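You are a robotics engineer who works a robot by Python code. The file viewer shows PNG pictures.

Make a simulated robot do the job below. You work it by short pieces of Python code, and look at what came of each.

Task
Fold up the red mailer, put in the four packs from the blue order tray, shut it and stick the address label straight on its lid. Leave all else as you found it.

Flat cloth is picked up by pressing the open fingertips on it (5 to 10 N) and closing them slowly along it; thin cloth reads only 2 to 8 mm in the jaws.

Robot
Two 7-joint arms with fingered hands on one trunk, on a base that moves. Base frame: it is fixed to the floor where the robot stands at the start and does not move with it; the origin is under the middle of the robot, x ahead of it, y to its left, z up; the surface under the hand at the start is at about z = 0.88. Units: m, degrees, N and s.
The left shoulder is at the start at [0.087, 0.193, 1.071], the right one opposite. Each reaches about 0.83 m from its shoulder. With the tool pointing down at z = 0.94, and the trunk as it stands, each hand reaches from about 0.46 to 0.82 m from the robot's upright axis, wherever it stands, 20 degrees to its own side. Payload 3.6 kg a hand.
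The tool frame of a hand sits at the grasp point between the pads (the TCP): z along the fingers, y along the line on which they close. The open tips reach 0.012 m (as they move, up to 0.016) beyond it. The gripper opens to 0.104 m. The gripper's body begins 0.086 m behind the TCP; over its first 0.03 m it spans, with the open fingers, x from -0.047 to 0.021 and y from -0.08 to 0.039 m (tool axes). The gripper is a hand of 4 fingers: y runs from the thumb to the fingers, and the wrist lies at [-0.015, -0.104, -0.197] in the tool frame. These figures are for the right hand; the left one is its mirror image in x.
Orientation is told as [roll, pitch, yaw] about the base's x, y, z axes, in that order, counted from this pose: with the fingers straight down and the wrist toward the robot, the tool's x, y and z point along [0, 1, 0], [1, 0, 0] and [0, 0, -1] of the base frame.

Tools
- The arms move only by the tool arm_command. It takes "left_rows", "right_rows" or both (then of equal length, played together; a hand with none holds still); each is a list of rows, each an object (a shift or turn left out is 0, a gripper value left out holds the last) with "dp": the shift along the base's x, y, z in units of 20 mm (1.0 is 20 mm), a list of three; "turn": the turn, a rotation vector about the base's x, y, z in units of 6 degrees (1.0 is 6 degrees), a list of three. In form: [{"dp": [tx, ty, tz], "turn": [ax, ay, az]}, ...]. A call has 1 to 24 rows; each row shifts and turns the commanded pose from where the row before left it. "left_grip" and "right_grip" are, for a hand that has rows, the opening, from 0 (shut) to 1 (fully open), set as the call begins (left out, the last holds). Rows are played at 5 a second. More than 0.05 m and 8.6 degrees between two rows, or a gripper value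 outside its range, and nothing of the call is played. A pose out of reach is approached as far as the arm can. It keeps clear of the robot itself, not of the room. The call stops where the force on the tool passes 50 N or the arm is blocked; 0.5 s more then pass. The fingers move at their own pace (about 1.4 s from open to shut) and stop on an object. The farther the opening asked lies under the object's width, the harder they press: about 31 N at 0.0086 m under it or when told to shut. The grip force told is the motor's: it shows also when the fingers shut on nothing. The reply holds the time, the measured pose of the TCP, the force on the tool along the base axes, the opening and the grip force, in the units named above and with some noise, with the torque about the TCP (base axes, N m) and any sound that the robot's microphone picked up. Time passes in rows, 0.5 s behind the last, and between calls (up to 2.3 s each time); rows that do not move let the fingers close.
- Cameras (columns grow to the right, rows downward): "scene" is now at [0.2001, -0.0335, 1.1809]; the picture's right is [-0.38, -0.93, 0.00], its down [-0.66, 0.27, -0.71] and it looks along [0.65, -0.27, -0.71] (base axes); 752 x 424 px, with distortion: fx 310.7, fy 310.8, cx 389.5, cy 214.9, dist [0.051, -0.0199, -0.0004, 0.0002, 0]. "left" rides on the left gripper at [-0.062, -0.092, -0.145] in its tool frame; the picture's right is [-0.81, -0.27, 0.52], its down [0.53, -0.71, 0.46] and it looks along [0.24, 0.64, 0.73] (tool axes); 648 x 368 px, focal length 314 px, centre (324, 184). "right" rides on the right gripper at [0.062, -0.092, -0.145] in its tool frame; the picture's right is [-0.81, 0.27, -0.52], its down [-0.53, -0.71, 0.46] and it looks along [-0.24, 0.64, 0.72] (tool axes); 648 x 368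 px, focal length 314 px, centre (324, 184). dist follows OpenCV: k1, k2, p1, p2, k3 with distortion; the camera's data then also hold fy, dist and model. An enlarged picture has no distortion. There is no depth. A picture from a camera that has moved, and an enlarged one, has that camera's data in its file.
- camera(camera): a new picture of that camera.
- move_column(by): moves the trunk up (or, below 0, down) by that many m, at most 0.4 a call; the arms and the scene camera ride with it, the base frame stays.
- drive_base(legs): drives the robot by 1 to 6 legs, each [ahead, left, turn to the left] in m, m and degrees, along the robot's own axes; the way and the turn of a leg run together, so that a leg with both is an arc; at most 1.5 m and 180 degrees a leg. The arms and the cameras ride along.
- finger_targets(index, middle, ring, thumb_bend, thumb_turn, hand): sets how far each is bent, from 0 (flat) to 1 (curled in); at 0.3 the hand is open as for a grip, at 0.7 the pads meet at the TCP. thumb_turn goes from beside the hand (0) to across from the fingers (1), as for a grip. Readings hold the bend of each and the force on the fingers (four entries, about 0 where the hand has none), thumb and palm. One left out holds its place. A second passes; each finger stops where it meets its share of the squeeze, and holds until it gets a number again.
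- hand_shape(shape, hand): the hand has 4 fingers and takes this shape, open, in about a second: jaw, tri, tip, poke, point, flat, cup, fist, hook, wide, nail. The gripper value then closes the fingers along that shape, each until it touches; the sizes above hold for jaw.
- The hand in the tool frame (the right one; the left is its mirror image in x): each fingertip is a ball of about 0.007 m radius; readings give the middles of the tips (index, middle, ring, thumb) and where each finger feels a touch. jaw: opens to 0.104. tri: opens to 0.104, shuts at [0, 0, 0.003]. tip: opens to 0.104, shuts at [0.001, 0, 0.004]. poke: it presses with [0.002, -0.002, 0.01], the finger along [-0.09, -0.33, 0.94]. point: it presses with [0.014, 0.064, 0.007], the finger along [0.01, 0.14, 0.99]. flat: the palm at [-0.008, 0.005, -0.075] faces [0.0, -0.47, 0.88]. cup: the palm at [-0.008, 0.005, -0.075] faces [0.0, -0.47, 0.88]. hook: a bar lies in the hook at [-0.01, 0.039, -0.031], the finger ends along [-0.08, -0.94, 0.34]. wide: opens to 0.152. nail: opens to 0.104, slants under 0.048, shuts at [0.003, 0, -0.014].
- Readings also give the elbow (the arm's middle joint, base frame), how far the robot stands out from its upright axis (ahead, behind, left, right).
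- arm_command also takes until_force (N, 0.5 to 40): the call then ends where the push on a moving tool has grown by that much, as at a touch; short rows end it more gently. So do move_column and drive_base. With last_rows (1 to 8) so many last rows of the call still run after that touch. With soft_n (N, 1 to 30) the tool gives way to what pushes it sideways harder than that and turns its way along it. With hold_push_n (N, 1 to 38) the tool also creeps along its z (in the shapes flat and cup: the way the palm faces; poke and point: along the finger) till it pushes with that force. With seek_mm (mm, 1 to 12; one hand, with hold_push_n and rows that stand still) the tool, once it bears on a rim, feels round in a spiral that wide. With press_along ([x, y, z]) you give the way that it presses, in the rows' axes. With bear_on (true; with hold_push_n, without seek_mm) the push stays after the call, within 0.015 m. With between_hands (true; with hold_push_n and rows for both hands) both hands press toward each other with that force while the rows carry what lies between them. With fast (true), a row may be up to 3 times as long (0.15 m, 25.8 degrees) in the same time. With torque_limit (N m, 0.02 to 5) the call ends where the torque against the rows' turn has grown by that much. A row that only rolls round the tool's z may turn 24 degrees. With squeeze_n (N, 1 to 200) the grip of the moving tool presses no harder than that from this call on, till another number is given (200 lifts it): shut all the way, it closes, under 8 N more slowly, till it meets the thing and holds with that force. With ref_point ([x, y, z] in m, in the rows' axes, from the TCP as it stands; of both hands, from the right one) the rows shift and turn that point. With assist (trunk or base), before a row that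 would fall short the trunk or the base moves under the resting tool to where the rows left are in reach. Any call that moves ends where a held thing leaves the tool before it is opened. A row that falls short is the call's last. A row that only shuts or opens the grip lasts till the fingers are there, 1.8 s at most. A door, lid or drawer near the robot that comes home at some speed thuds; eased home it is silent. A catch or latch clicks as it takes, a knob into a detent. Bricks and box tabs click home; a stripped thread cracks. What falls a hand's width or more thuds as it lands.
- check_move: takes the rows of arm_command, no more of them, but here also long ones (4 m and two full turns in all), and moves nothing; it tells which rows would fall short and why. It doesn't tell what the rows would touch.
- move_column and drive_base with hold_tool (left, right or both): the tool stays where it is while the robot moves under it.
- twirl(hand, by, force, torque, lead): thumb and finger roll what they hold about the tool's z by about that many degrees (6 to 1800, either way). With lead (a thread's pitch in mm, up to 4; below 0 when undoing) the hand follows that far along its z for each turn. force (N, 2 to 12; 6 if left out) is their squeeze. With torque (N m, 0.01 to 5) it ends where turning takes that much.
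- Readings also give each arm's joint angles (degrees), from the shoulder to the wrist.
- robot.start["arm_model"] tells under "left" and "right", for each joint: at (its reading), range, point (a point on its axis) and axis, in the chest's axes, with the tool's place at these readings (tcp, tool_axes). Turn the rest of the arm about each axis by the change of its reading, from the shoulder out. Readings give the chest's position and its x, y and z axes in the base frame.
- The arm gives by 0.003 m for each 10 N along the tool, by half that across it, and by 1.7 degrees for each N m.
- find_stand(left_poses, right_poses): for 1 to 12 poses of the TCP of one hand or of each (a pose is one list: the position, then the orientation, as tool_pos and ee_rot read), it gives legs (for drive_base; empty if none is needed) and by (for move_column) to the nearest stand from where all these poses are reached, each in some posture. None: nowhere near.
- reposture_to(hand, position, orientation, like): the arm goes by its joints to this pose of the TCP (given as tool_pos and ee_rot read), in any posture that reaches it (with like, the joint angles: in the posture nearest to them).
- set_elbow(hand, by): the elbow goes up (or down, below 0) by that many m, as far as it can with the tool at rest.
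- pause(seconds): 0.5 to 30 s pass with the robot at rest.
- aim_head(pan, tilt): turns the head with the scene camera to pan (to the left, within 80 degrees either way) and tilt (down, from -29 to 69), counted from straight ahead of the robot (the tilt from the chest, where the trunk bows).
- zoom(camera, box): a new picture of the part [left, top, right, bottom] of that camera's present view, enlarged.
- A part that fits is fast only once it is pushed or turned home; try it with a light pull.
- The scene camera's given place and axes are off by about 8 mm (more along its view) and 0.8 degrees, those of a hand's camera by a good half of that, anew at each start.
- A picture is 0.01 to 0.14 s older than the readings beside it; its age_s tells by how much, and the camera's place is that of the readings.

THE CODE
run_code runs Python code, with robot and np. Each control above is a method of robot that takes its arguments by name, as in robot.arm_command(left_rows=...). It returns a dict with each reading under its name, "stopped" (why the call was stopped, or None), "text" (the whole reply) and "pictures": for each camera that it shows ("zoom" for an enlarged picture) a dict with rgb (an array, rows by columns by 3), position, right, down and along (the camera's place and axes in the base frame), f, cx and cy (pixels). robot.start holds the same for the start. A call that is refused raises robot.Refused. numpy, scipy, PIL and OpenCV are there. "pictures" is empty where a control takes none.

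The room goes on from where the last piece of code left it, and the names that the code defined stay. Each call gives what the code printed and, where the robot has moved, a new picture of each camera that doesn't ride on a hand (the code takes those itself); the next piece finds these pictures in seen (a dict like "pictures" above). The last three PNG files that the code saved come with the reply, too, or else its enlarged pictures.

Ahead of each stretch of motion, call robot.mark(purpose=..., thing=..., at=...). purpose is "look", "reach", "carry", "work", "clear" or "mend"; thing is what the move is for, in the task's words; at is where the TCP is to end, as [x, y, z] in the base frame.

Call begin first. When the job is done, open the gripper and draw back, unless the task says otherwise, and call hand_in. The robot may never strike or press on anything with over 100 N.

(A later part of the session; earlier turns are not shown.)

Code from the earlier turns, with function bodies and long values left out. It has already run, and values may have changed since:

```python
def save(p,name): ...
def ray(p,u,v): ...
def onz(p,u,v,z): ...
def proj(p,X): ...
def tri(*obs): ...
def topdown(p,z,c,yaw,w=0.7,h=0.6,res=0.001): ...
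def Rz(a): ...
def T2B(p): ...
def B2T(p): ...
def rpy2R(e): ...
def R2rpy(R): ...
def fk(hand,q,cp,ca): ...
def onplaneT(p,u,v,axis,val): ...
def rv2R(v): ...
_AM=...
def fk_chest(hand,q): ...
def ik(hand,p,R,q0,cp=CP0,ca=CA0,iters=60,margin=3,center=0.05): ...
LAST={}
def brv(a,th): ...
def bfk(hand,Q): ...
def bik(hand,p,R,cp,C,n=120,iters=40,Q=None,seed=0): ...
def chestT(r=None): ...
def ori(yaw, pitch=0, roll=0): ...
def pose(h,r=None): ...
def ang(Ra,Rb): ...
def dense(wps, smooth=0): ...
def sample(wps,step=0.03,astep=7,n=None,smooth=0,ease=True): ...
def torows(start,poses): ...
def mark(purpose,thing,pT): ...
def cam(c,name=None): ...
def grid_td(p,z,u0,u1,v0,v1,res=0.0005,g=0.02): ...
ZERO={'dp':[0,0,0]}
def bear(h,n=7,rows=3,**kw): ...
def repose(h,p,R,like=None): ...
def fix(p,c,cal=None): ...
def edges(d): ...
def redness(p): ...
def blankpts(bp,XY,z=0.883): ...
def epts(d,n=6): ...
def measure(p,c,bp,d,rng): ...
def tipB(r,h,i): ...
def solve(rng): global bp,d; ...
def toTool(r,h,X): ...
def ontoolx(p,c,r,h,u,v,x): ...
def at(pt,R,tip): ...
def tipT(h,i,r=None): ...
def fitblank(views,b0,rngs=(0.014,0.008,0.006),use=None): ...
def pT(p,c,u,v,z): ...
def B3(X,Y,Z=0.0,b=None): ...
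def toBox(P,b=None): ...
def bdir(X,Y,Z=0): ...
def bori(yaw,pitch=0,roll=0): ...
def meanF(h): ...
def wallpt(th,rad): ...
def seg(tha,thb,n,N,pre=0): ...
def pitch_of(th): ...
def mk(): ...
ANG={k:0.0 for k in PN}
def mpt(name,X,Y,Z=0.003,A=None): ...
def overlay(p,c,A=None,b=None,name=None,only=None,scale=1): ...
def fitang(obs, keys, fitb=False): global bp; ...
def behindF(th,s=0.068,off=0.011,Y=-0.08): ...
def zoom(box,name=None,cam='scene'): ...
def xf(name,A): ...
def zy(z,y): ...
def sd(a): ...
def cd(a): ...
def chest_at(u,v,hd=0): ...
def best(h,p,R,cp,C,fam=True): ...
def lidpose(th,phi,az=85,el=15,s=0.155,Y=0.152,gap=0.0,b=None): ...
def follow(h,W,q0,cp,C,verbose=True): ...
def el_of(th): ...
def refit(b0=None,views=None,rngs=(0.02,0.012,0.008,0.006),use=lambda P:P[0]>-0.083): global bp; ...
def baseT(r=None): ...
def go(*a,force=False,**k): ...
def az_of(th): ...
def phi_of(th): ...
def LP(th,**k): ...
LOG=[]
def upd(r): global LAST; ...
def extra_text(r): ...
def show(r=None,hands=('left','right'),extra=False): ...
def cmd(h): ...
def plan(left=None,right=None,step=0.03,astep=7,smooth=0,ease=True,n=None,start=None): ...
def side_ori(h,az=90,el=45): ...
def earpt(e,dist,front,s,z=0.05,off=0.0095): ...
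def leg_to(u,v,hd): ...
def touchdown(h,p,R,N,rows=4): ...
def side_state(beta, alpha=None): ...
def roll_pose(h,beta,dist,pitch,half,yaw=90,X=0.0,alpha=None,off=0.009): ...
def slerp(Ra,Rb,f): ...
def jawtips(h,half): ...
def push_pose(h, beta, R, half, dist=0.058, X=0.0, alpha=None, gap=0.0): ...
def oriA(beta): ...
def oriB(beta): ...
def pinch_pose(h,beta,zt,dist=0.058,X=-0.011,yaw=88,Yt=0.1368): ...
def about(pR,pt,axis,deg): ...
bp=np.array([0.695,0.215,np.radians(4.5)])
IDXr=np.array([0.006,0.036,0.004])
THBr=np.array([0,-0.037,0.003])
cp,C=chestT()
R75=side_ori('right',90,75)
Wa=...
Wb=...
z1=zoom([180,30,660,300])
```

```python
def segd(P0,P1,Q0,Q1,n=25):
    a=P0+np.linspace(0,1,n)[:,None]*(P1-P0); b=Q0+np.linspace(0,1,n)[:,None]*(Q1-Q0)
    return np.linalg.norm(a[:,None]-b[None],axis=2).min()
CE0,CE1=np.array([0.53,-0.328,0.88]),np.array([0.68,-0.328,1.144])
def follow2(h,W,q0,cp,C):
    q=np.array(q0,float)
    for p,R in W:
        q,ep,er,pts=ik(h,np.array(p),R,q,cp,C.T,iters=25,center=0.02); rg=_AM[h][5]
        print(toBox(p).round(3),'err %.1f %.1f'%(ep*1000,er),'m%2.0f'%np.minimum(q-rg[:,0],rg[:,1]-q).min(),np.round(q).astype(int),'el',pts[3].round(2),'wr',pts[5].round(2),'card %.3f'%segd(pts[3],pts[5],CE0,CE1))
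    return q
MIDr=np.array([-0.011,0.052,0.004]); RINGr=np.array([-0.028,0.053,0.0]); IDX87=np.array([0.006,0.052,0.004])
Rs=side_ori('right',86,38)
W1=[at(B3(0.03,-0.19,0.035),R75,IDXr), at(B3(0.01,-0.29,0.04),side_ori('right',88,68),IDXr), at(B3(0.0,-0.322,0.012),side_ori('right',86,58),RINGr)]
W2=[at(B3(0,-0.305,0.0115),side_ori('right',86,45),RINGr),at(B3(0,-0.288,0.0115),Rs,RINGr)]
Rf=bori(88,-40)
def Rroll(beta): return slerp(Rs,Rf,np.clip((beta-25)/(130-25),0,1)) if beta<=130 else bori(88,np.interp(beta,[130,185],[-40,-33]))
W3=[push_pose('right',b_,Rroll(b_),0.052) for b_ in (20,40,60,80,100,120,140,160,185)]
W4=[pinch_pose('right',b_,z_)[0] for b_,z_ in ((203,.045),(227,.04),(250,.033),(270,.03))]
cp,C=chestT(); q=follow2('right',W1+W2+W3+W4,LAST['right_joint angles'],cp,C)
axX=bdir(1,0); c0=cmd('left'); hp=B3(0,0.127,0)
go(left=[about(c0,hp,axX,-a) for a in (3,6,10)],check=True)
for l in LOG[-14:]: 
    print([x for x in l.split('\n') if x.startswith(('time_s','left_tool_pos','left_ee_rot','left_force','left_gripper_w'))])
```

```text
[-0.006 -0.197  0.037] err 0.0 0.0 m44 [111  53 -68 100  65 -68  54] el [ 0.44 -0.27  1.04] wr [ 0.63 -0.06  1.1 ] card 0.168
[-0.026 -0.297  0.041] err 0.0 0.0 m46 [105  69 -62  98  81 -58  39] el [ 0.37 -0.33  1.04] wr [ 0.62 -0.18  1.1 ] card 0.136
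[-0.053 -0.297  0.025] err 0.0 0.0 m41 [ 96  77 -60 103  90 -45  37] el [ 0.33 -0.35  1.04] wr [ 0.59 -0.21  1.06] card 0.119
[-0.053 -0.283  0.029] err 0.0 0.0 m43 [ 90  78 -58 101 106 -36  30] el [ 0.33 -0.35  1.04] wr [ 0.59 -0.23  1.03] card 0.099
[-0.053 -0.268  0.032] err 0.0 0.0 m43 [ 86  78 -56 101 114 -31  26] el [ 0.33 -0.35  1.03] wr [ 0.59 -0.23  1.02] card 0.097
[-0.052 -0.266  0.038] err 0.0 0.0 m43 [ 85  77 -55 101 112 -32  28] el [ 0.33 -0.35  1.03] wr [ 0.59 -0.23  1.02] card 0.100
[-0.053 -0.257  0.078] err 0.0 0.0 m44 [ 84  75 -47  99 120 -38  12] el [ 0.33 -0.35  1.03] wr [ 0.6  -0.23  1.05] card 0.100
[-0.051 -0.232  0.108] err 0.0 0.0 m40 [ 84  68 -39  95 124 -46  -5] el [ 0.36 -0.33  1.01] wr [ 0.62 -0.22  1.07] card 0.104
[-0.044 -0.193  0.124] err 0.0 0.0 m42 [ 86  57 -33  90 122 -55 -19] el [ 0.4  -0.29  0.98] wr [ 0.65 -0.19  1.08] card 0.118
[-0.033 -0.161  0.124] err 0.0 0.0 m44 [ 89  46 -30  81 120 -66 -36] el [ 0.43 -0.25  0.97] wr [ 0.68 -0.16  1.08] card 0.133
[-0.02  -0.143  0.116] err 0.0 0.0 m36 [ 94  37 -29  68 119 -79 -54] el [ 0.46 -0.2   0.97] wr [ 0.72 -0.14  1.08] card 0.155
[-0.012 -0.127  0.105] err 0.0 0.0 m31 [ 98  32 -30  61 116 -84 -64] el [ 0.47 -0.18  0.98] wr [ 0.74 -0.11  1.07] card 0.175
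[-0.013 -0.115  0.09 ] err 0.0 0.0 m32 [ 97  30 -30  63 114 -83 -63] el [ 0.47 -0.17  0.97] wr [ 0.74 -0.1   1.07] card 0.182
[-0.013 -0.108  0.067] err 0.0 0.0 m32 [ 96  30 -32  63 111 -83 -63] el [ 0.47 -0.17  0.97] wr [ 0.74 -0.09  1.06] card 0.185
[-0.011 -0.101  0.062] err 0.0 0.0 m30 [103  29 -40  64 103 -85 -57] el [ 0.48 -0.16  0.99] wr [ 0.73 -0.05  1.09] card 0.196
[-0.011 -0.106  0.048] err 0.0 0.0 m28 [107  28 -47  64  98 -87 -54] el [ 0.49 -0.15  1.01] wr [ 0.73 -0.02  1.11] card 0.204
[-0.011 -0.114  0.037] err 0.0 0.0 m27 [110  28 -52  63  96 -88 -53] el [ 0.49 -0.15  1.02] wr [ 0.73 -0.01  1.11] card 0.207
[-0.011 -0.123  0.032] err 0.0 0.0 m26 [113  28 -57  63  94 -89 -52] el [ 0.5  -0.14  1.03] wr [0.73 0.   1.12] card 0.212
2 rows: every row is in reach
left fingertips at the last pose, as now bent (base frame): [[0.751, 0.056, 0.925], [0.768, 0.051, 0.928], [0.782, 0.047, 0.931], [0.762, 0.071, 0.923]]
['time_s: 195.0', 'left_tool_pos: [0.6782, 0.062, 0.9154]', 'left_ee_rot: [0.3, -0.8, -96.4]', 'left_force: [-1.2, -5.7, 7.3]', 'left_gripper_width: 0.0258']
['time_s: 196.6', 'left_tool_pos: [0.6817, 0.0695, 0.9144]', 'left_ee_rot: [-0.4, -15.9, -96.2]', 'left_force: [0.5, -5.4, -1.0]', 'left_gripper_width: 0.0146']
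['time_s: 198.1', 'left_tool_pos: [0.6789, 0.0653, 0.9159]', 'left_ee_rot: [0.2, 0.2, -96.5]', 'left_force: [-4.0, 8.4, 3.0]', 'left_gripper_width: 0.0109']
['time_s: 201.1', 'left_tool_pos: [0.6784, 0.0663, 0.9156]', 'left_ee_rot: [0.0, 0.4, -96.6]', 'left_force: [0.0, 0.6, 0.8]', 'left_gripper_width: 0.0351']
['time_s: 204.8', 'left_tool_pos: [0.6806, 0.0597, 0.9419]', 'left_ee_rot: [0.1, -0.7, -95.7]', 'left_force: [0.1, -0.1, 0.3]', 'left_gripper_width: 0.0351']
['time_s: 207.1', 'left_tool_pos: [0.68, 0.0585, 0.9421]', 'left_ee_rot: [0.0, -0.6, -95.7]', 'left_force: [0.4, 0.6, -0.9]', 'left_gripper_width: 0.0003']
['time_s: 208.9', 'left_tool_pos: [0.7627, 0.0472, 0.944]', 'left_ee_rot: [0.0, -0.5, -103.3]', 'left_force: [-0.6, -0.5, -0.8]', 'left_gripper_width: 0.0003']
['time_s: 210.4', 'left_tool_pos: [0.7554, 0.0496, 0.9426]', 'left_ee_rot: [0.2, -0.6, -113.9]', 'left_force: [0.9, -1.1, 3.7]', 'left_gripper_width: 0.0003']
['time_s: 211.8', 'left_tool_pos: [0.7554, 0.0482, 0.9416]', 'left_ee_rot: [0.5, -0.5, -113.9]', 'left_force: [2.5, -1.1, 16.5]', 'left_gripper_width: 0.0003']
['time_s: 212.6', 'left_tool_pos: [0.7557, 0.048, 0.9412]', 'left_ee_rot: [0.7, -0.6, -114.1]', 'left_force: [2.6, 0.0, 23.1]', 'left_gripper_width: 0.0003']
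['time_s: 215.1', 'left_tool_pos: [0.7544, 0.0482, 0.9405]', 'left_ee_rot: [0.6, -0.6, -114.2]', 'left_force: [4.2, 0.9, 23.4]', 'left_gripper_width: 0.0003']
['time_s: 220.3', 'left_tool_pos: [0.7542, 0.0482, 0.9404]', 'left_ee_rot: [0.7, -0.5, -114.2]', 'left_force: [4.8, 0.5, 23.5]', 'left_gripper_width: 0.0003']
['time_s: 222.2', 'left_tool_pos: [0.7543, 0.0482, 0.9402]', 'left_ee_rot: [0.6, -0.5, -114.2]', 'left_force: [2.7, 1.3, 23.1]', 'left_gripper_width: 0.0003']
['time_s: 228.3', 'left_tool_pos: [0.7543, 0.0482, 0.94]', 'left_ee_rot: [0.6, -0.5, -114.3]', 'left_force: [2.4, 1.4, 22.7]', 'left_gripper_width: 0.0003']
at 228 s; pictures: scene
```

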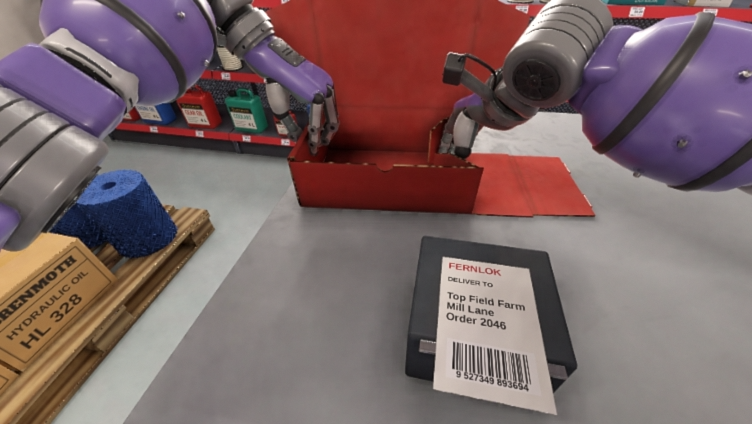

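```python
def handpts(h,half):
    s=1 if h=='right' else -1
    P=[('thb',[0,-half,0.003],0.007),('thb2',[0,-half-0.004,-0.025],0.009),('thb3',[0,-half*0.6-0.02,-0.06],0.016),('thb4',[-0.003*s,-0.035,-0.095],0.02)]
    for nm,x in (('i',0.006),('m',-0.011),('r',-0.028)):
        P+=[(nm,[x*s,half,0.004 if nm!='r' else 0],0.007),(nm+'2',[x*s*1.05,half*0.8+0.016,-0.018],0.008),(nm+'3',[x*s*1.1,half*0.55+0.028,-0.042],0.009),(nm+'4',[x*s*1.1,0.028,-0.085],0.012)]
    return P
def clr_side(h,pR,half,beta):
    s=1 if h=='left' else -1; p,R=pR; h2=side_state(beta); al=min(beta,90)
    segs=[(np.array([0.1255,0.0015]),np.array([0.1255,0.0015])+0.083*np.array([cd(al),sd(al)])),(h2,h2+0.08*np.array([cd(beta),sd(beta)]))]
    out=[]
    for nm,t,r in handpts(h,half):
        b=toBox(p+R@np.array(t)); y=np.array([s*b[1],b[2]]); d=9
        for a0,a1 in segs:
            f=np.clip((y-a0)@(a1-a0)/((a1-a0)@(a1-a0)),0,1); d=min(d,np.hypot(np.linalg.norm(y-a0-f*(a1-a0)),max(0,abs(b[0])-0.08)))
        out.append((d-r-0.0015,nm))
    out.sort(); return ' '.join('%s:%.0f'%(n,d*1000) for d,n in out[:6])
for b_ in (20,30,40,50,60,70,80,90,100,120,140,160,185):
    w=push_pose('right',b_,Rroll(b_),0.052); print(b_,clr_side('right',w,0.052,b_))
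for l in LOG[-24:-13]: 
    print([x.split(': ',1)[1] for x in l.split('\n') if x.startswith(('time_s','left_tool_pos','left_ee_rot','left_force','left_gripper_w','left_finger forces'))])
```

```text
20 i2:-8 i:0 i3:7 m2:9 m3:15 m:16
30 i2:-5 i:0 i3:10 m2:13 m:17 m3:20
40 i2:-2 i:0 i3:15 m2:15 m:17 m3:25
50 i:0 i2:1 m:16 m2:17 i3:19 m3:29
60 i:0 i2:4 m:14 m2:18 i3:24 r:30
70 i:0 i2:7 m:12 m2:19 r:26 i3:27
80 i:0 i2:10 m:10 m2:19 r:22 r2:29
90 i:0 m:7 i2:12 r:17 m2:19 r2:26
100 i:0 m:5 r:13 i2:14 m2:19 r2:23
120 i:0 m:1 r:6 i2:18 m2:19 r2:21
140 i:0 m:1 r:5 i2:21 m2:22 r2:22
160 i:0 m:1 r:5 thb:21 i2:22 m2:22
185 m:0 i:0 r:3 thb:16 r2:20 m2:20
['173.8', '[0.6336, 0.1388, 0.901]', '[-14.9, 0.1, -8.3]', '[0.0, -0.1, 0.0]', '0.0584', '[0.0, 0.1, 0.0, 0.0, 0.0, 0.1]']
['176.1', '[0.6929, 0.113, 0.8998]', '[-15.4, 0.1, -7.8]', '[-0.2, 1.2, 0.7]', '0.044', '[0.0, 0.1, 0.6, 0.0, 0.8, 0.1]']
['178.6', '[0.6864, 0.0306, 0.9043]', '[-15.0, 0.0, -7.7]', '[0.6, 1.3, 1.0]', '0.0526', '[1.3, 0.0, 0.0, 0.1, 1.2, 0.0]']
['180.3', '[0.6962, 0.1088, 0.9141]', '[-15.0, -0.1, -7.7]', '[0.0, 0.3, -0.4]', '0.0585', '[0.0, 0.1, 0.0, 0.1, 0.1, 0.0]']
['183.9', '[0.6592, 0.2146, 0.8474]', '[-61.7, -4.1, -6.5]', '[1.1, 0.2, -0.1]', '0.088', '[0.1, 0.1, 0.1, 0.1, 0.0, 0.1]']
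['187.2', '[0.6643, 0.1242, 0.9998]', '[-28.6, -39.4, -59.5]', '[-1.1, 1.1, -0.4]', '0.0885', '[0.8, 0.0, 0.1, 0.0, 0.1, 0.1]']
['189.8', '[0.6751, 0.0499, 0.9512]', '[-0.3, -30.3, -95.7]', '[0.3, -0.1, 1.8]', '0.0898', '[0.6, 1.4, 0.0, 0.1, 0.1, 0.0]']
['190.9', '[0.6773, 0.0433, 0.9413]', '[0.4, -19.6, -95.6]', '[-1.2, 0.5, 2.9]', '0.0645', '[1.7, 0.2, 0.0, 0.0, 1.0, 0.1]']
['192.1', '[0.6768, 0.0469, 0.9289]', '[-0.3, -8.8, -96.1]', '[2.3, 0.8, 4.3]', '0.0507', '[2.4, 0.1, 0.0, 0.1, 3.4, 0.1]']
['193.0', '[0.6766, 0.0553, 0.9151]', '[-0.2, -1.4, -95.6]', '[2.1, 1.8, 2.7]', '0.0377', '[2.5, 0.0, 0.0, 0.0, 5.2, 0.0]']
['195.0', '[0.6782, 0.062, 0.9154]', '[0.3, -0.8, -96.4]', '[-1.2, -5.7, 7.3]', '0.0258', '[14.7, 7.3, 2.2, 0.0, 17.8, 0.0]']
at 228 s; pictures: none, as the robot has not moved
```

```python
W1=[at(B3(0.033,-0.19,0.035),R75,IDXr), at(B3(0.01,-0.295,0.04),side_ori('right',88,68),IDXr)]
W1b=[at(B3(0.0,-0.339,0.014),side_ori('right',86,56),RINGr)]
mark('reach','right side panel of the red mailer',W1b[-1][0])
go(right=W1+[at(B3(-0.008,-0.312,0.034),side_ori('right',87,60),IDXr)],smooth=1,step=0.03)
print(toBox(pose('right')[0]))
c0=cmd('left'); cL0=c0; hp=B3(0,0.127,0); axX=bdir(1,0)
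mark('work','red mailer (tip it to lift the side panel)',about(c0,hp,axX,-10)[0])
go(left=[about(c0,hp,axX,-a) for a in (2.5,5,7.5,10)],right=W1b,right_grip=0.87,n=6)
pr=cam('right','/tmp/r.png'); z1=zoom([180,30,660,300],'/tmp/z.png')
```

```text
t 230.7
  right T [ 0.6987 -0.1063  0.9148] box [-0.043  -0.3199  0.0348] rpy [29.8 -1.7  6. ] F [-0.5 -0.3 -0.5] w 0.0609 jaw ff [0.0, 0.0, 0.0, 0.1, 0.0, 0.1] q [99, 76, -60, 98, 93, -50, 31] 
[-0.04296094 -0.31987402  0.0348    ]
t 232.3
  left T [0.6801 0.3404 0.9415] box [-0.0107  0.126   0.0615] rpy [  2.3 -10.6 -92.7] F [ 1.2 -0.  20.6] w 0.0003 jaw ff [24.4, 7.9, 3.8, 0.0, 32.7, 0.1] q [117, 18, -45, 33, 98, -103, -84] 
     touch(box) [[-0.018, 0.124, 0.056], [0.002, 0.125, 0.06], [0.016, 0.126, 0.063], [-0.011, 0.134, 0.056]]
  right T [ 0.6883 -0.1006  0.9061] box [-0.0526 -0.313   0.0261] rpy [34.  -1.5  5.4] F [-0.5 -0.2 -0.7] w 0.0915 jaw ff [0.0, 0.1, 0.0, 0.0, 0.0, 0.1] q [96, 78, -60, 100, 97, -45, 32]
at 232 s; pictures: scene, r.png, z.png
```

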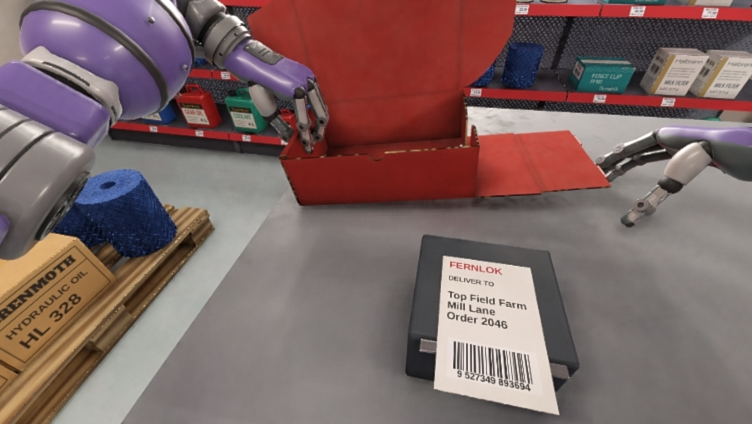

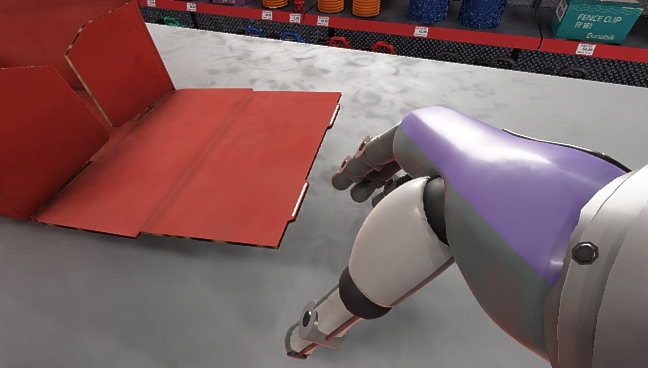

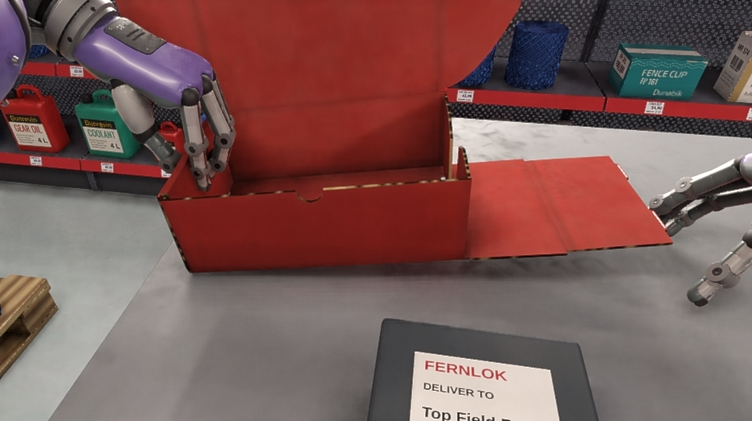

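```python
for a,b in (((672,243),(279,247)),((610,156),(341,92))):
    X,e=tri((fix(z1,'scene'),*a),(fix(pr,'right'),*b)); print(toBox(B2T(X)).round(4),e)
zr=zoom([0,0,260,240],'/tmp/zr.png',cam='right')
zz=zoom([420,70,520,200],'/tmp/zz.png')
```

```text
[-0.0748 -0.2907  0.0499] [0.0008, 0.0008]
[ 0.0732 -0.2903  0.0531] [0.0013, 0.0013]
at 232 s; pictures: zr.png, zz.png
```

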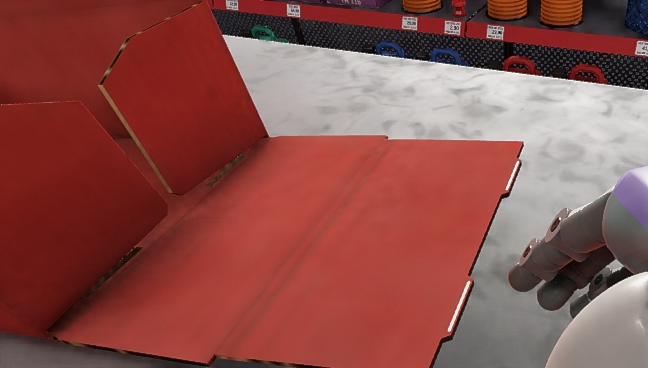

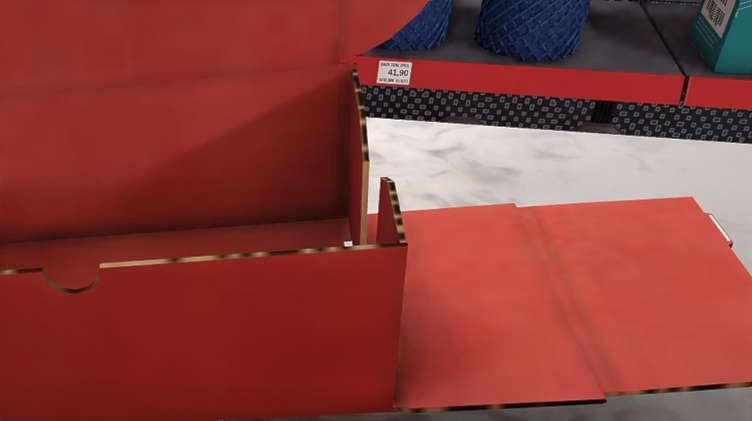

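```python
def both(L=None,R=None,lagL=0,lagR=0,quiet=False,**kw):
    rows={}
    if L is not None: rows['left_rows']=[ZERO]*lagL+list(L)
    if R is not None: rows['right_rows']=[ZERO]*lagR+list(R)
    n=max(len(v) for v in rows.values())
    for k in rows: rows[k]=rows[k]+[ZERO]*(n-len(rows[k]))
    t=robot.check_move(**{x:v[:24] for x,v in rows.items()})['text']
    if not t.startswith('every row is in reach'): raise RuntimeError(t)
    for i in range(0,n,24):
        r=upd(robot.arm_command(**{k:v[i:i+24] for k,v in rows.items()},**kw))
        if r['stopped']: break
    if not quiet: show(r)
    return r
c1=about(cL0,hp,axX,-10); c2=about(cL0,hp,axX,-11); c2=(c2[0]+bdir(0,0.0025),c2[1])
L=torows(c1,[c2])
Rs=side_ori('right',86,36)
W2=[at(B3(0,-0.322,0.0125),side_ori('right',86,48),RINGr),at(B3(0,-0.303,0.012),side_ori('right',86,41),RINGr),at(B3(0,-0.287,0.012),Rs,RINGr)]
Rr=plan(right=W2,n=6)['right_rows']
mark('reach','right side panel of the red mailer',W2[-1][0])
both(L,Rr,lagR=1)
pr=cam('right','/tmp/r.png'); z1=zoom([180,30,660,300],'/tmp/z.png')
```

```text
t 234.1
  left T [0.6792 0.3435 0.9405] box [-0.0113  0.1292  0.0605] rpy [  2.5 -11.8 -92.8] F [ 4.5 -1.1 20.6] w 0.0003 jaw ff [25.0, 7.8, 3.5, 0.0, 31.9, 0.0] q [117, 18, -44, 32, 99, -104, -85] 
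     touch(box) [[-0.018, 0.128, 0.055], [0.001, 0.128, 0.059], [0.015, 0.13, 0.062], [-0.011, 0.138, 0.056]]
  right T [ 0.6821 -0.0568  0.9127] box [-0.0538 -0.2688  0.0327] rpy [54.2 -1.8  3.5] F [0.3 0.2 0.2] w 0.0915 jaw ff [0.0, 0.0, 0.0, 0.0, 0.0, 0.1] q [88, 79, -60, 101, 120, -29, 22]
at 234 s; pictures: scene, r.png, z.png
```

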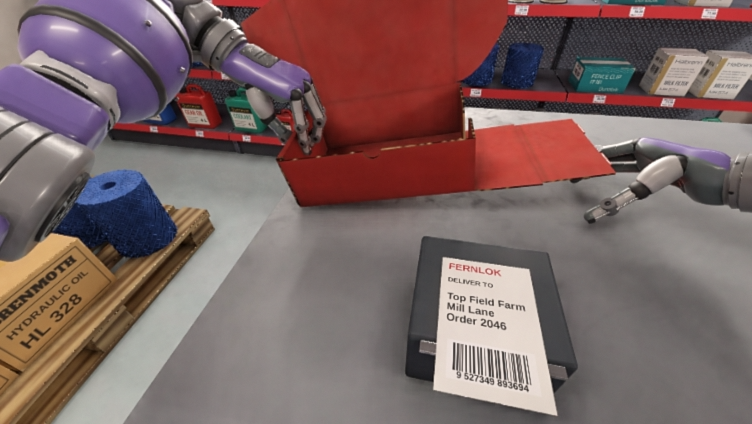

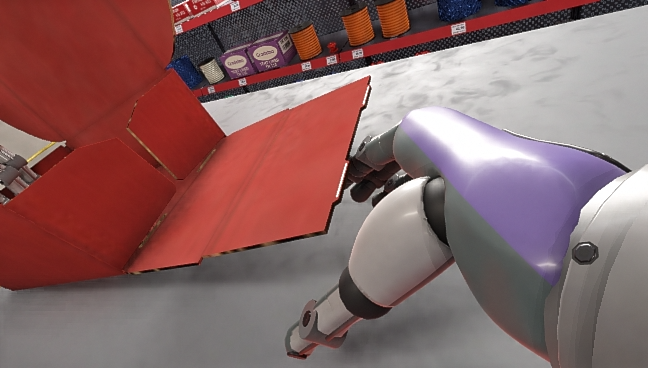

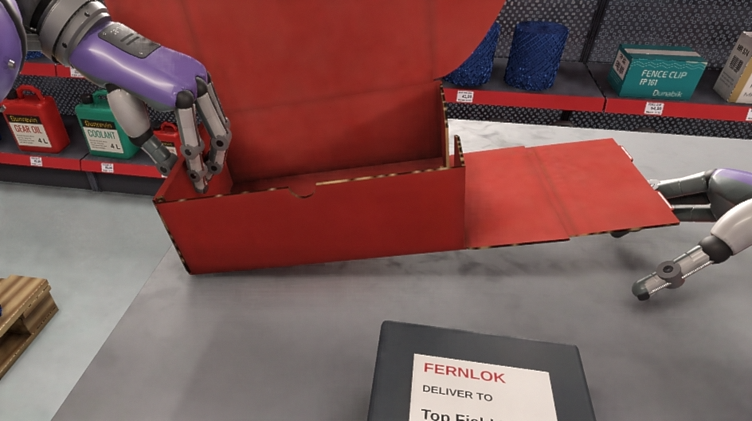

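```python
c3=(cL0[0]+bdir(0,-0.002),cL0[1])
L=torows(c2,[about(cL0,hp,axX,-a) for a in (9,6,3)]+[c3])
def Rroll(beta): return slerp(Rs,Rf,np.clip((beta-25)/(130-25),0,1)) if beta<=130 else bori(88,np.interp(beta,[130,185],[-40,-33]))
bs=[22,24,28,35,43,51,59,67,75,82,88,92]
W3=[push_pose('right',b_,Rroll(b_),0.052,gap=float(np.interp(b_,[20,45],[0.004,0]))) for b_ in bs]
Rr=torows(cmd('right'),W3)
print(np.abs([r['dp'] for r in Rr]).max(),np.linalg.norm([r['turn'] for r in Rr],axis=1).max()*6)
mark('work','right side wall of the red mailer',W3[-1][0])
both(L,Rr,lagR=1)
pr=cam('right','/tmp/r.png'); z1=zoom([180,30,660,300],'/tmp/z.png'); 
```

```text
0.75552 6.8491768034998195
t 237.2
  left T [0.6807 0.332  0.9405] box [-0.011   0.1176  0.0605] rpy [  0.8  -0.9 -92.3] F [-0.2  5.1 22.2] w 0.0003 jaw ff [21.0, 6.7, 2.8, 0.1, 36.0, 0.0] q [118, 16, -49, 37, 93, -103, -79] 
     touch(box) [[-0.018, 0.117, 0.055], [-0.0, 0.118, 0.059], [0.015, 0.118, 0.061], [-0.011, 0.127, 0.057]]
  right T [0.6857 0.0467 1.0077] box [-0.0385 -0.1664  0.1277] rpy [ 29.5 -35.8  53.6] F [-0.5 -0.5 -1.1] w 0.0924 jaw ff [0.8, 0.1, 0.0, 0.1, 0.1, 0.1] q [95, 55, -45, 85, 131, -55, -34] 
     touch(box) [[-0.016, -0.12, 0.159], None, None, None]
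at 237 s; pictures: scene, r.png, z.png
```

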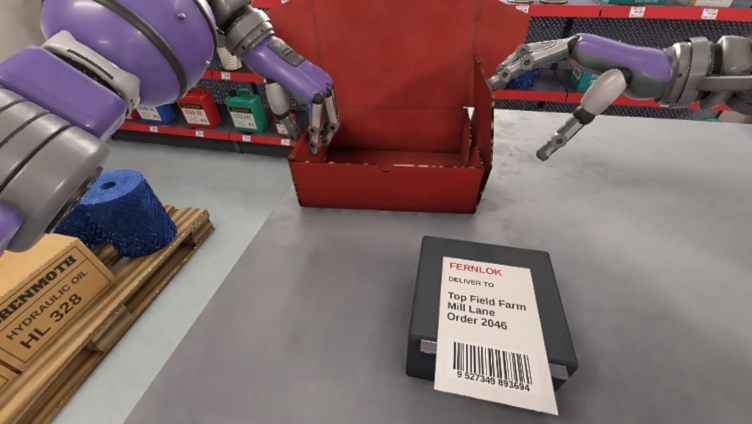

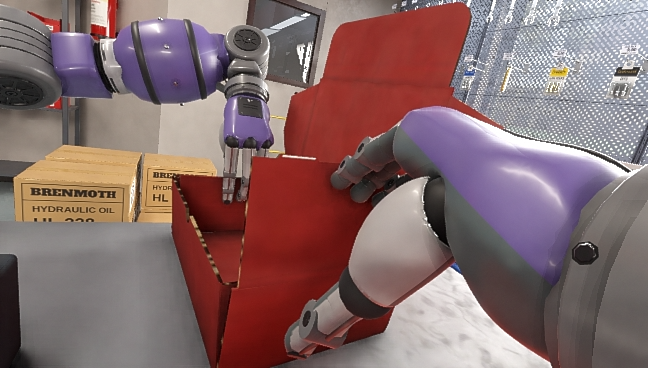

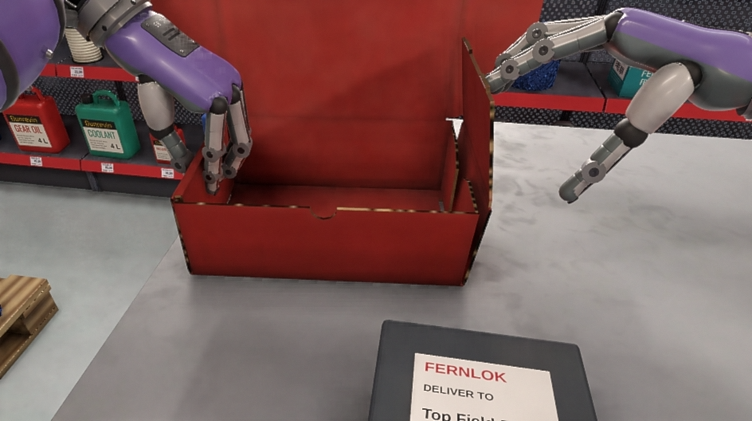

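```python
ANG.update(eFR=90,eBR=90,oR=82,sR=8,iR=8)
z2=zoom([400,30,540,230]); overlay(z1,'scene',name='/tmp/o1.png'); overlay(pr,'right',name='/tmp/o2.png',scale=2); save(z2,'/tmp/z.png')
```

```text
at 237 s; pictures: o1.png, o2.png, z.png
```

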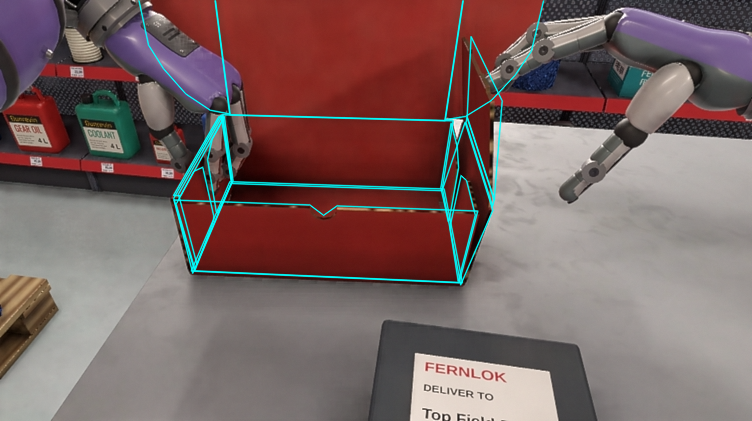

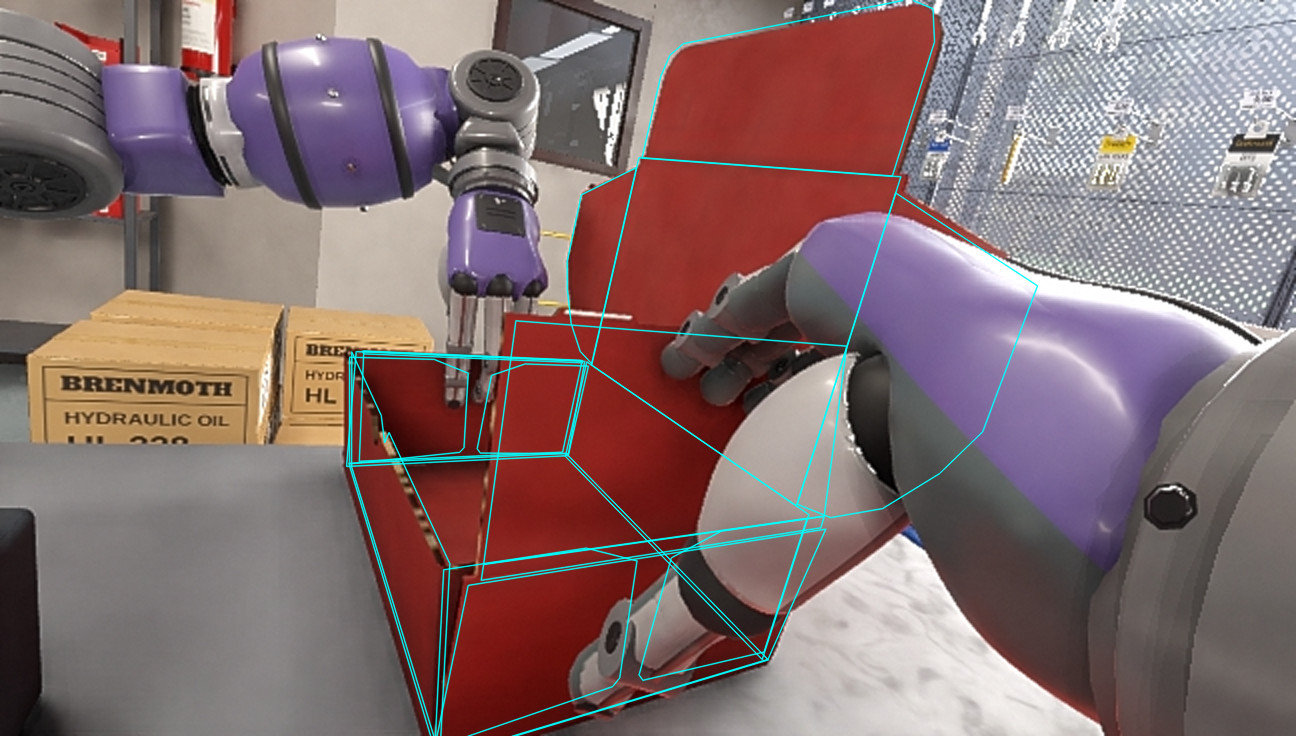

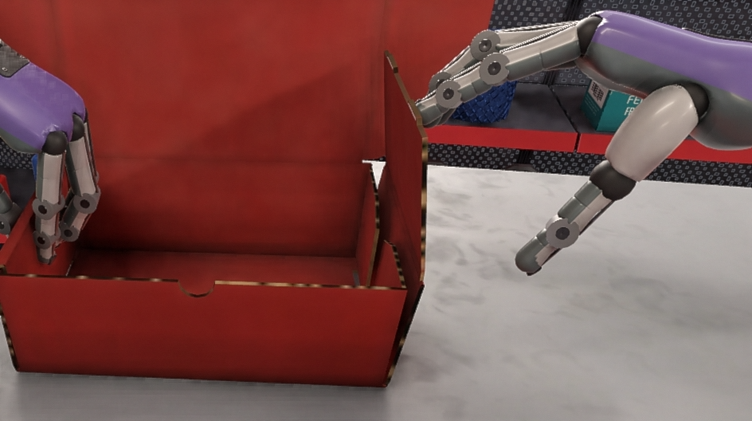

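```python
bp[:2]+=bdir(-0.001,0.0012)[:2]
bs=[100,110,120,130,142,154,166,177,185]
W3=[push_pose('right',b_,Rroll(b_),0.052) for b_ in bs]
Rr=torows(cmd('right'),W3)
print(np.abs([r['dp'] for r in Rr]).max(),np.linalg.norm([r['turn'] for r in Rr],axis=1).max()*6)
mark('work','right side wall of the red mailer',W3[-1][0])
both(None,Rr)
ANG.update(oR=88,sR=50,iR=47)
pr=cam('right'); z2=zoom([280,60,560,230],'/tmp/z.png'); overlay(z2,'scene',name='/tmp/o1.png'); overlay(pr,'right',name='/tmp/o2.png',scale=2)
```

```text
0.50653 8.561495961197435
t 239.4
  left T [0.6806 0.332  0.9404] box [-0.0101  0.1164  0.0604] rpy [  0.8  -0.9 -92.3] F [ 1.4  5.8 20.9] w 0.0003 jaw ff [21.0, 6.8, 3.1, 0.0, 35.8, 0.0] q [118, 16, -49, 36, 93, -103, -79] 
     touch(box) [[-0.018, 0.116, 0.055], [0.0, 0.117, 0.059], [0.016, 0.116, 0.062], [-0.01, 0.126, 0.057]]
  right T [0.7033 0.1091 0.9461] box [-0.0129 -0.1076  0.0661] rpy [ -0.  -33.   94.7] F [ 0.4 -0.9  2.2] w 0.0921 jaw ff [1.4, 0.5, 0.0, 0.0, 0.0, 0.0] q [101, 35, -48, 63, 124, -76, -67] 
     touch(box) [[-0.018, -0.062, 0.085], [-0.001, -0.062, 0.085], None, None]
at 239 s; pictures: scene, z.png, o1.png, o2.png
```

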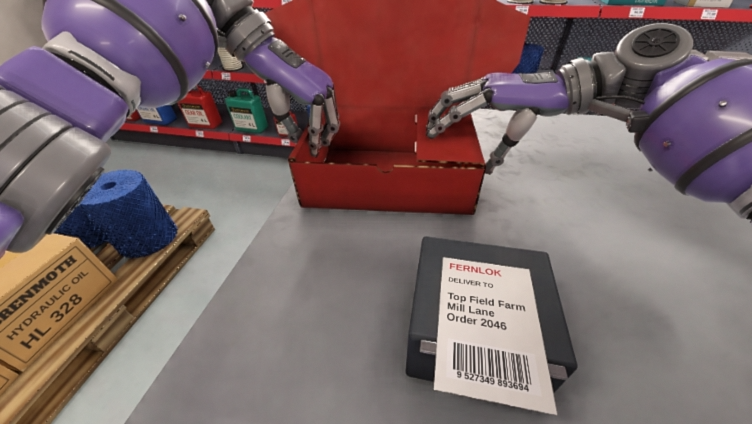

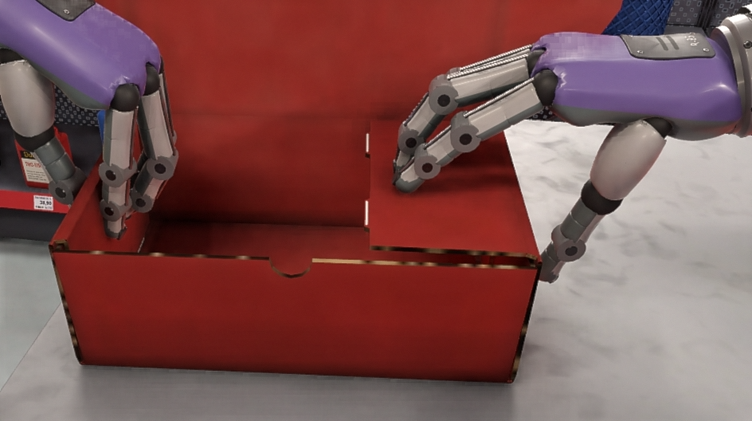

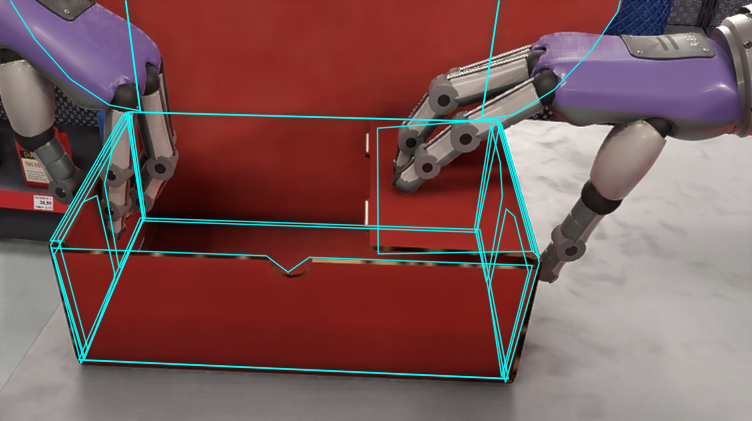

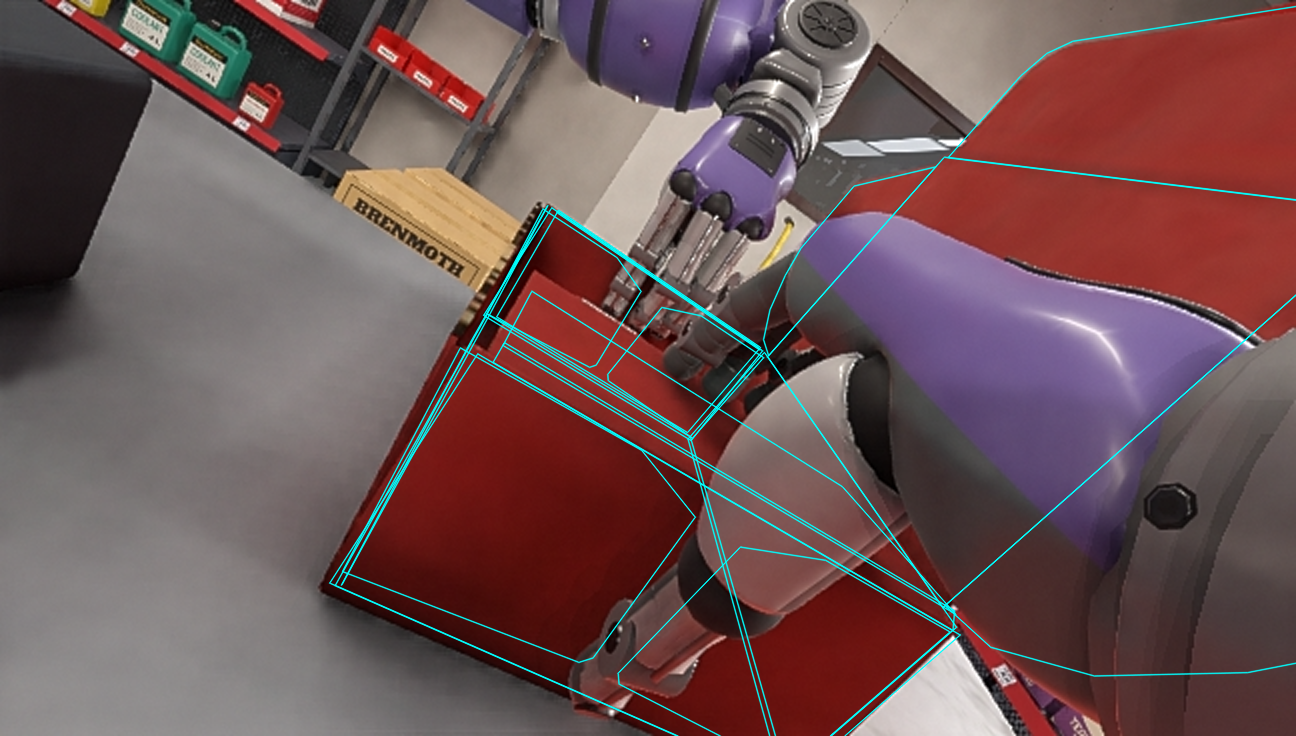

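```python
mark('work','right side wall of the red mailer',pinch_pose('right',270,0.031)[0][0])
for b_,z_ in ((203,.045),(227,.04),(250,.033)):
    w,g=pinch_pose('right',b_,z_); print(b_,round(g,2))
    go(right=[w],right_grip=float(g),squeeze_n=25,n=2,ease=False)
    if LAST['stopped'] or np.linalg.norm(LAST['right_force'])>14: break
z2=zoom([280,60,560,230],'/tmp/z.png'); pl=cam('left','/tmp/l.png'); pr=cam('right','/tmp/r.png')
```

```text
203 0.61
t 240.3
  right T [0.7055 0.1156 0.9413] box [-0.01   -0.1013  0.0613] rpy [ -0.4 -19.5  94.3] F [-0.5  0.1  1.5] w 0.0751 jaw ff [1.0, 0.3, 0.0, 0.1, 1.6, 0.0] q [109, 34, -56, 64, 116, -77, -60] 
     touch(box) [[-0.014, -0.058, 0.067], [0.003, -0.058, 0.067], None, [-0.011, -0.131, 0.045]]
227 0.47
t 241.3
  right T [0.7055 0.1113 0.9292] box [-0.0104 -0.1056  0.0492] rpy [ 0.3 -8.8 94.2] F [0.6 1.1 0.8] w 0.0569 jaw ff [1.2, 1.0, 0.0, 0.0, 1.5, 0.1] q [113, 32, -61, 64, 109, -80, -55] 
     touch(box) [[-0.015, -0.07, 0.046], [0.005, -0.069, 0.045], None, [-0.011, -0.129, 0.041]]
250 0.29
   STOP: stopped in row 2 (right hand): the held thing left the tool; the commanded pose is now the measured one
t 242.7
  right T [0.7084 0.1017 0.9157] box [-0.0087 -0.1155  0.0357] rpy [-0.2 -1.8 94.9] F [-0.5  2.   0. ] w 0.038 jaw ff [1.5, 0.8, 0.1, 0.0, 1.0, 0.0] q [115, 31, -64, 64, 105, -82, -54] 
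     touch(box) [[-0.014, -0.091, 0.029], [0.003, -0.093, 0.03], None, [-0.011, -0.131, 0.031]]
at 244 s; pictures: scene, z.png, l.png, r.png
```

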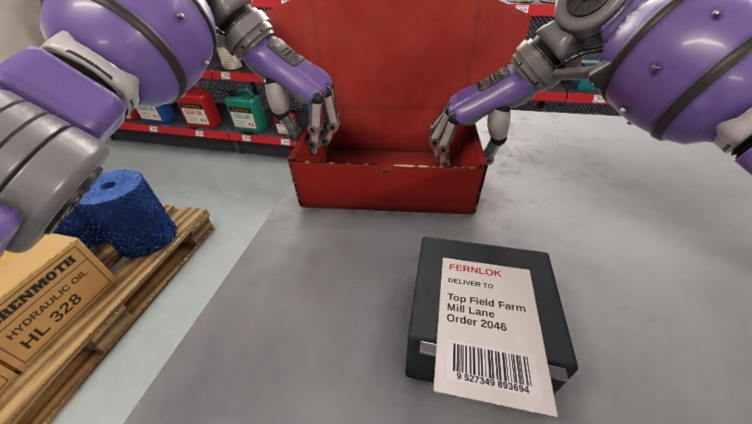

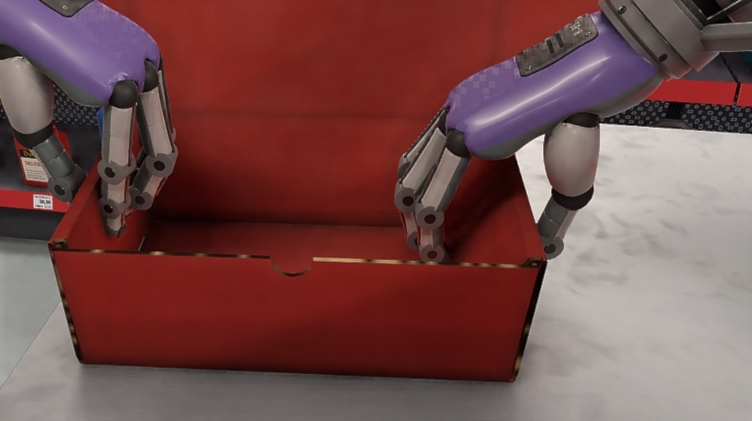

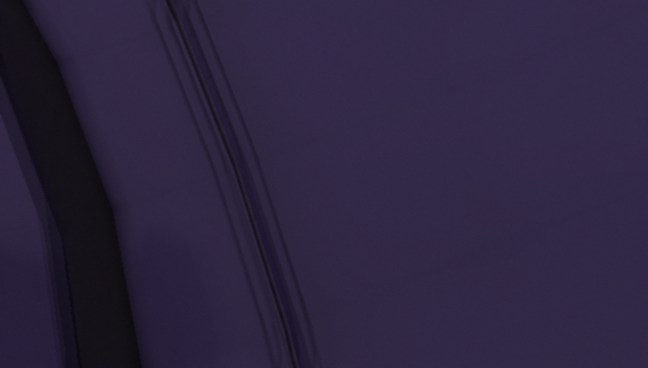

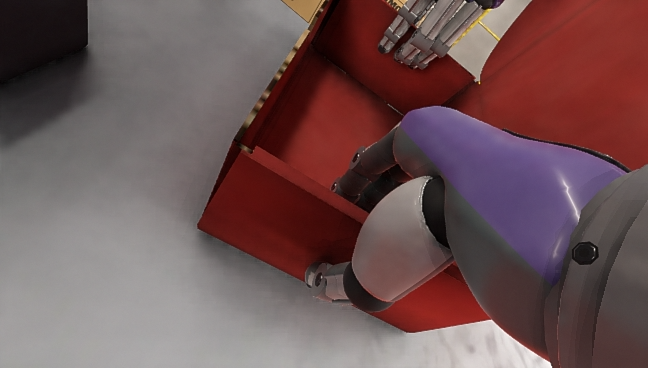

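```python
w0=(B3(-0.0095,-0.1225,0.0345),bori(88,0)); hR=B3(0,-0.1255,0.0015); axX=bdir(1,0)
go(right=[about(w0,hR,axX,a) for a in (2,8,13,16)],right_grip=0.0,n=5,ease=False,still=1)
pr=cam('right','/tmp/r.png'); z2=zoom([280,60,560,230],'/tmp/z.png')
```

```text
t 245.7
  right T [0.7075 0.0867 0.9132] box [-0.0113 -0.1303  0.0332] rpy [  0.6 -15.9  94.4] F [ 0.3  5.  -0.4] w 0.0208 jaw ff [11.9, 6.5, 1.1, 0.1, 14.9, 0.0] q [107, 36, -56, 63, 113, -80, -62] 
     touch(box) [[-0.018, -0.116, 0.034], [0.001, -0.117, 0.034], [0.016, -0.117, 0.038], [-0.013, -0.132, 0.031]]
at 246 s; pictures: scene, r.png, z.png
```

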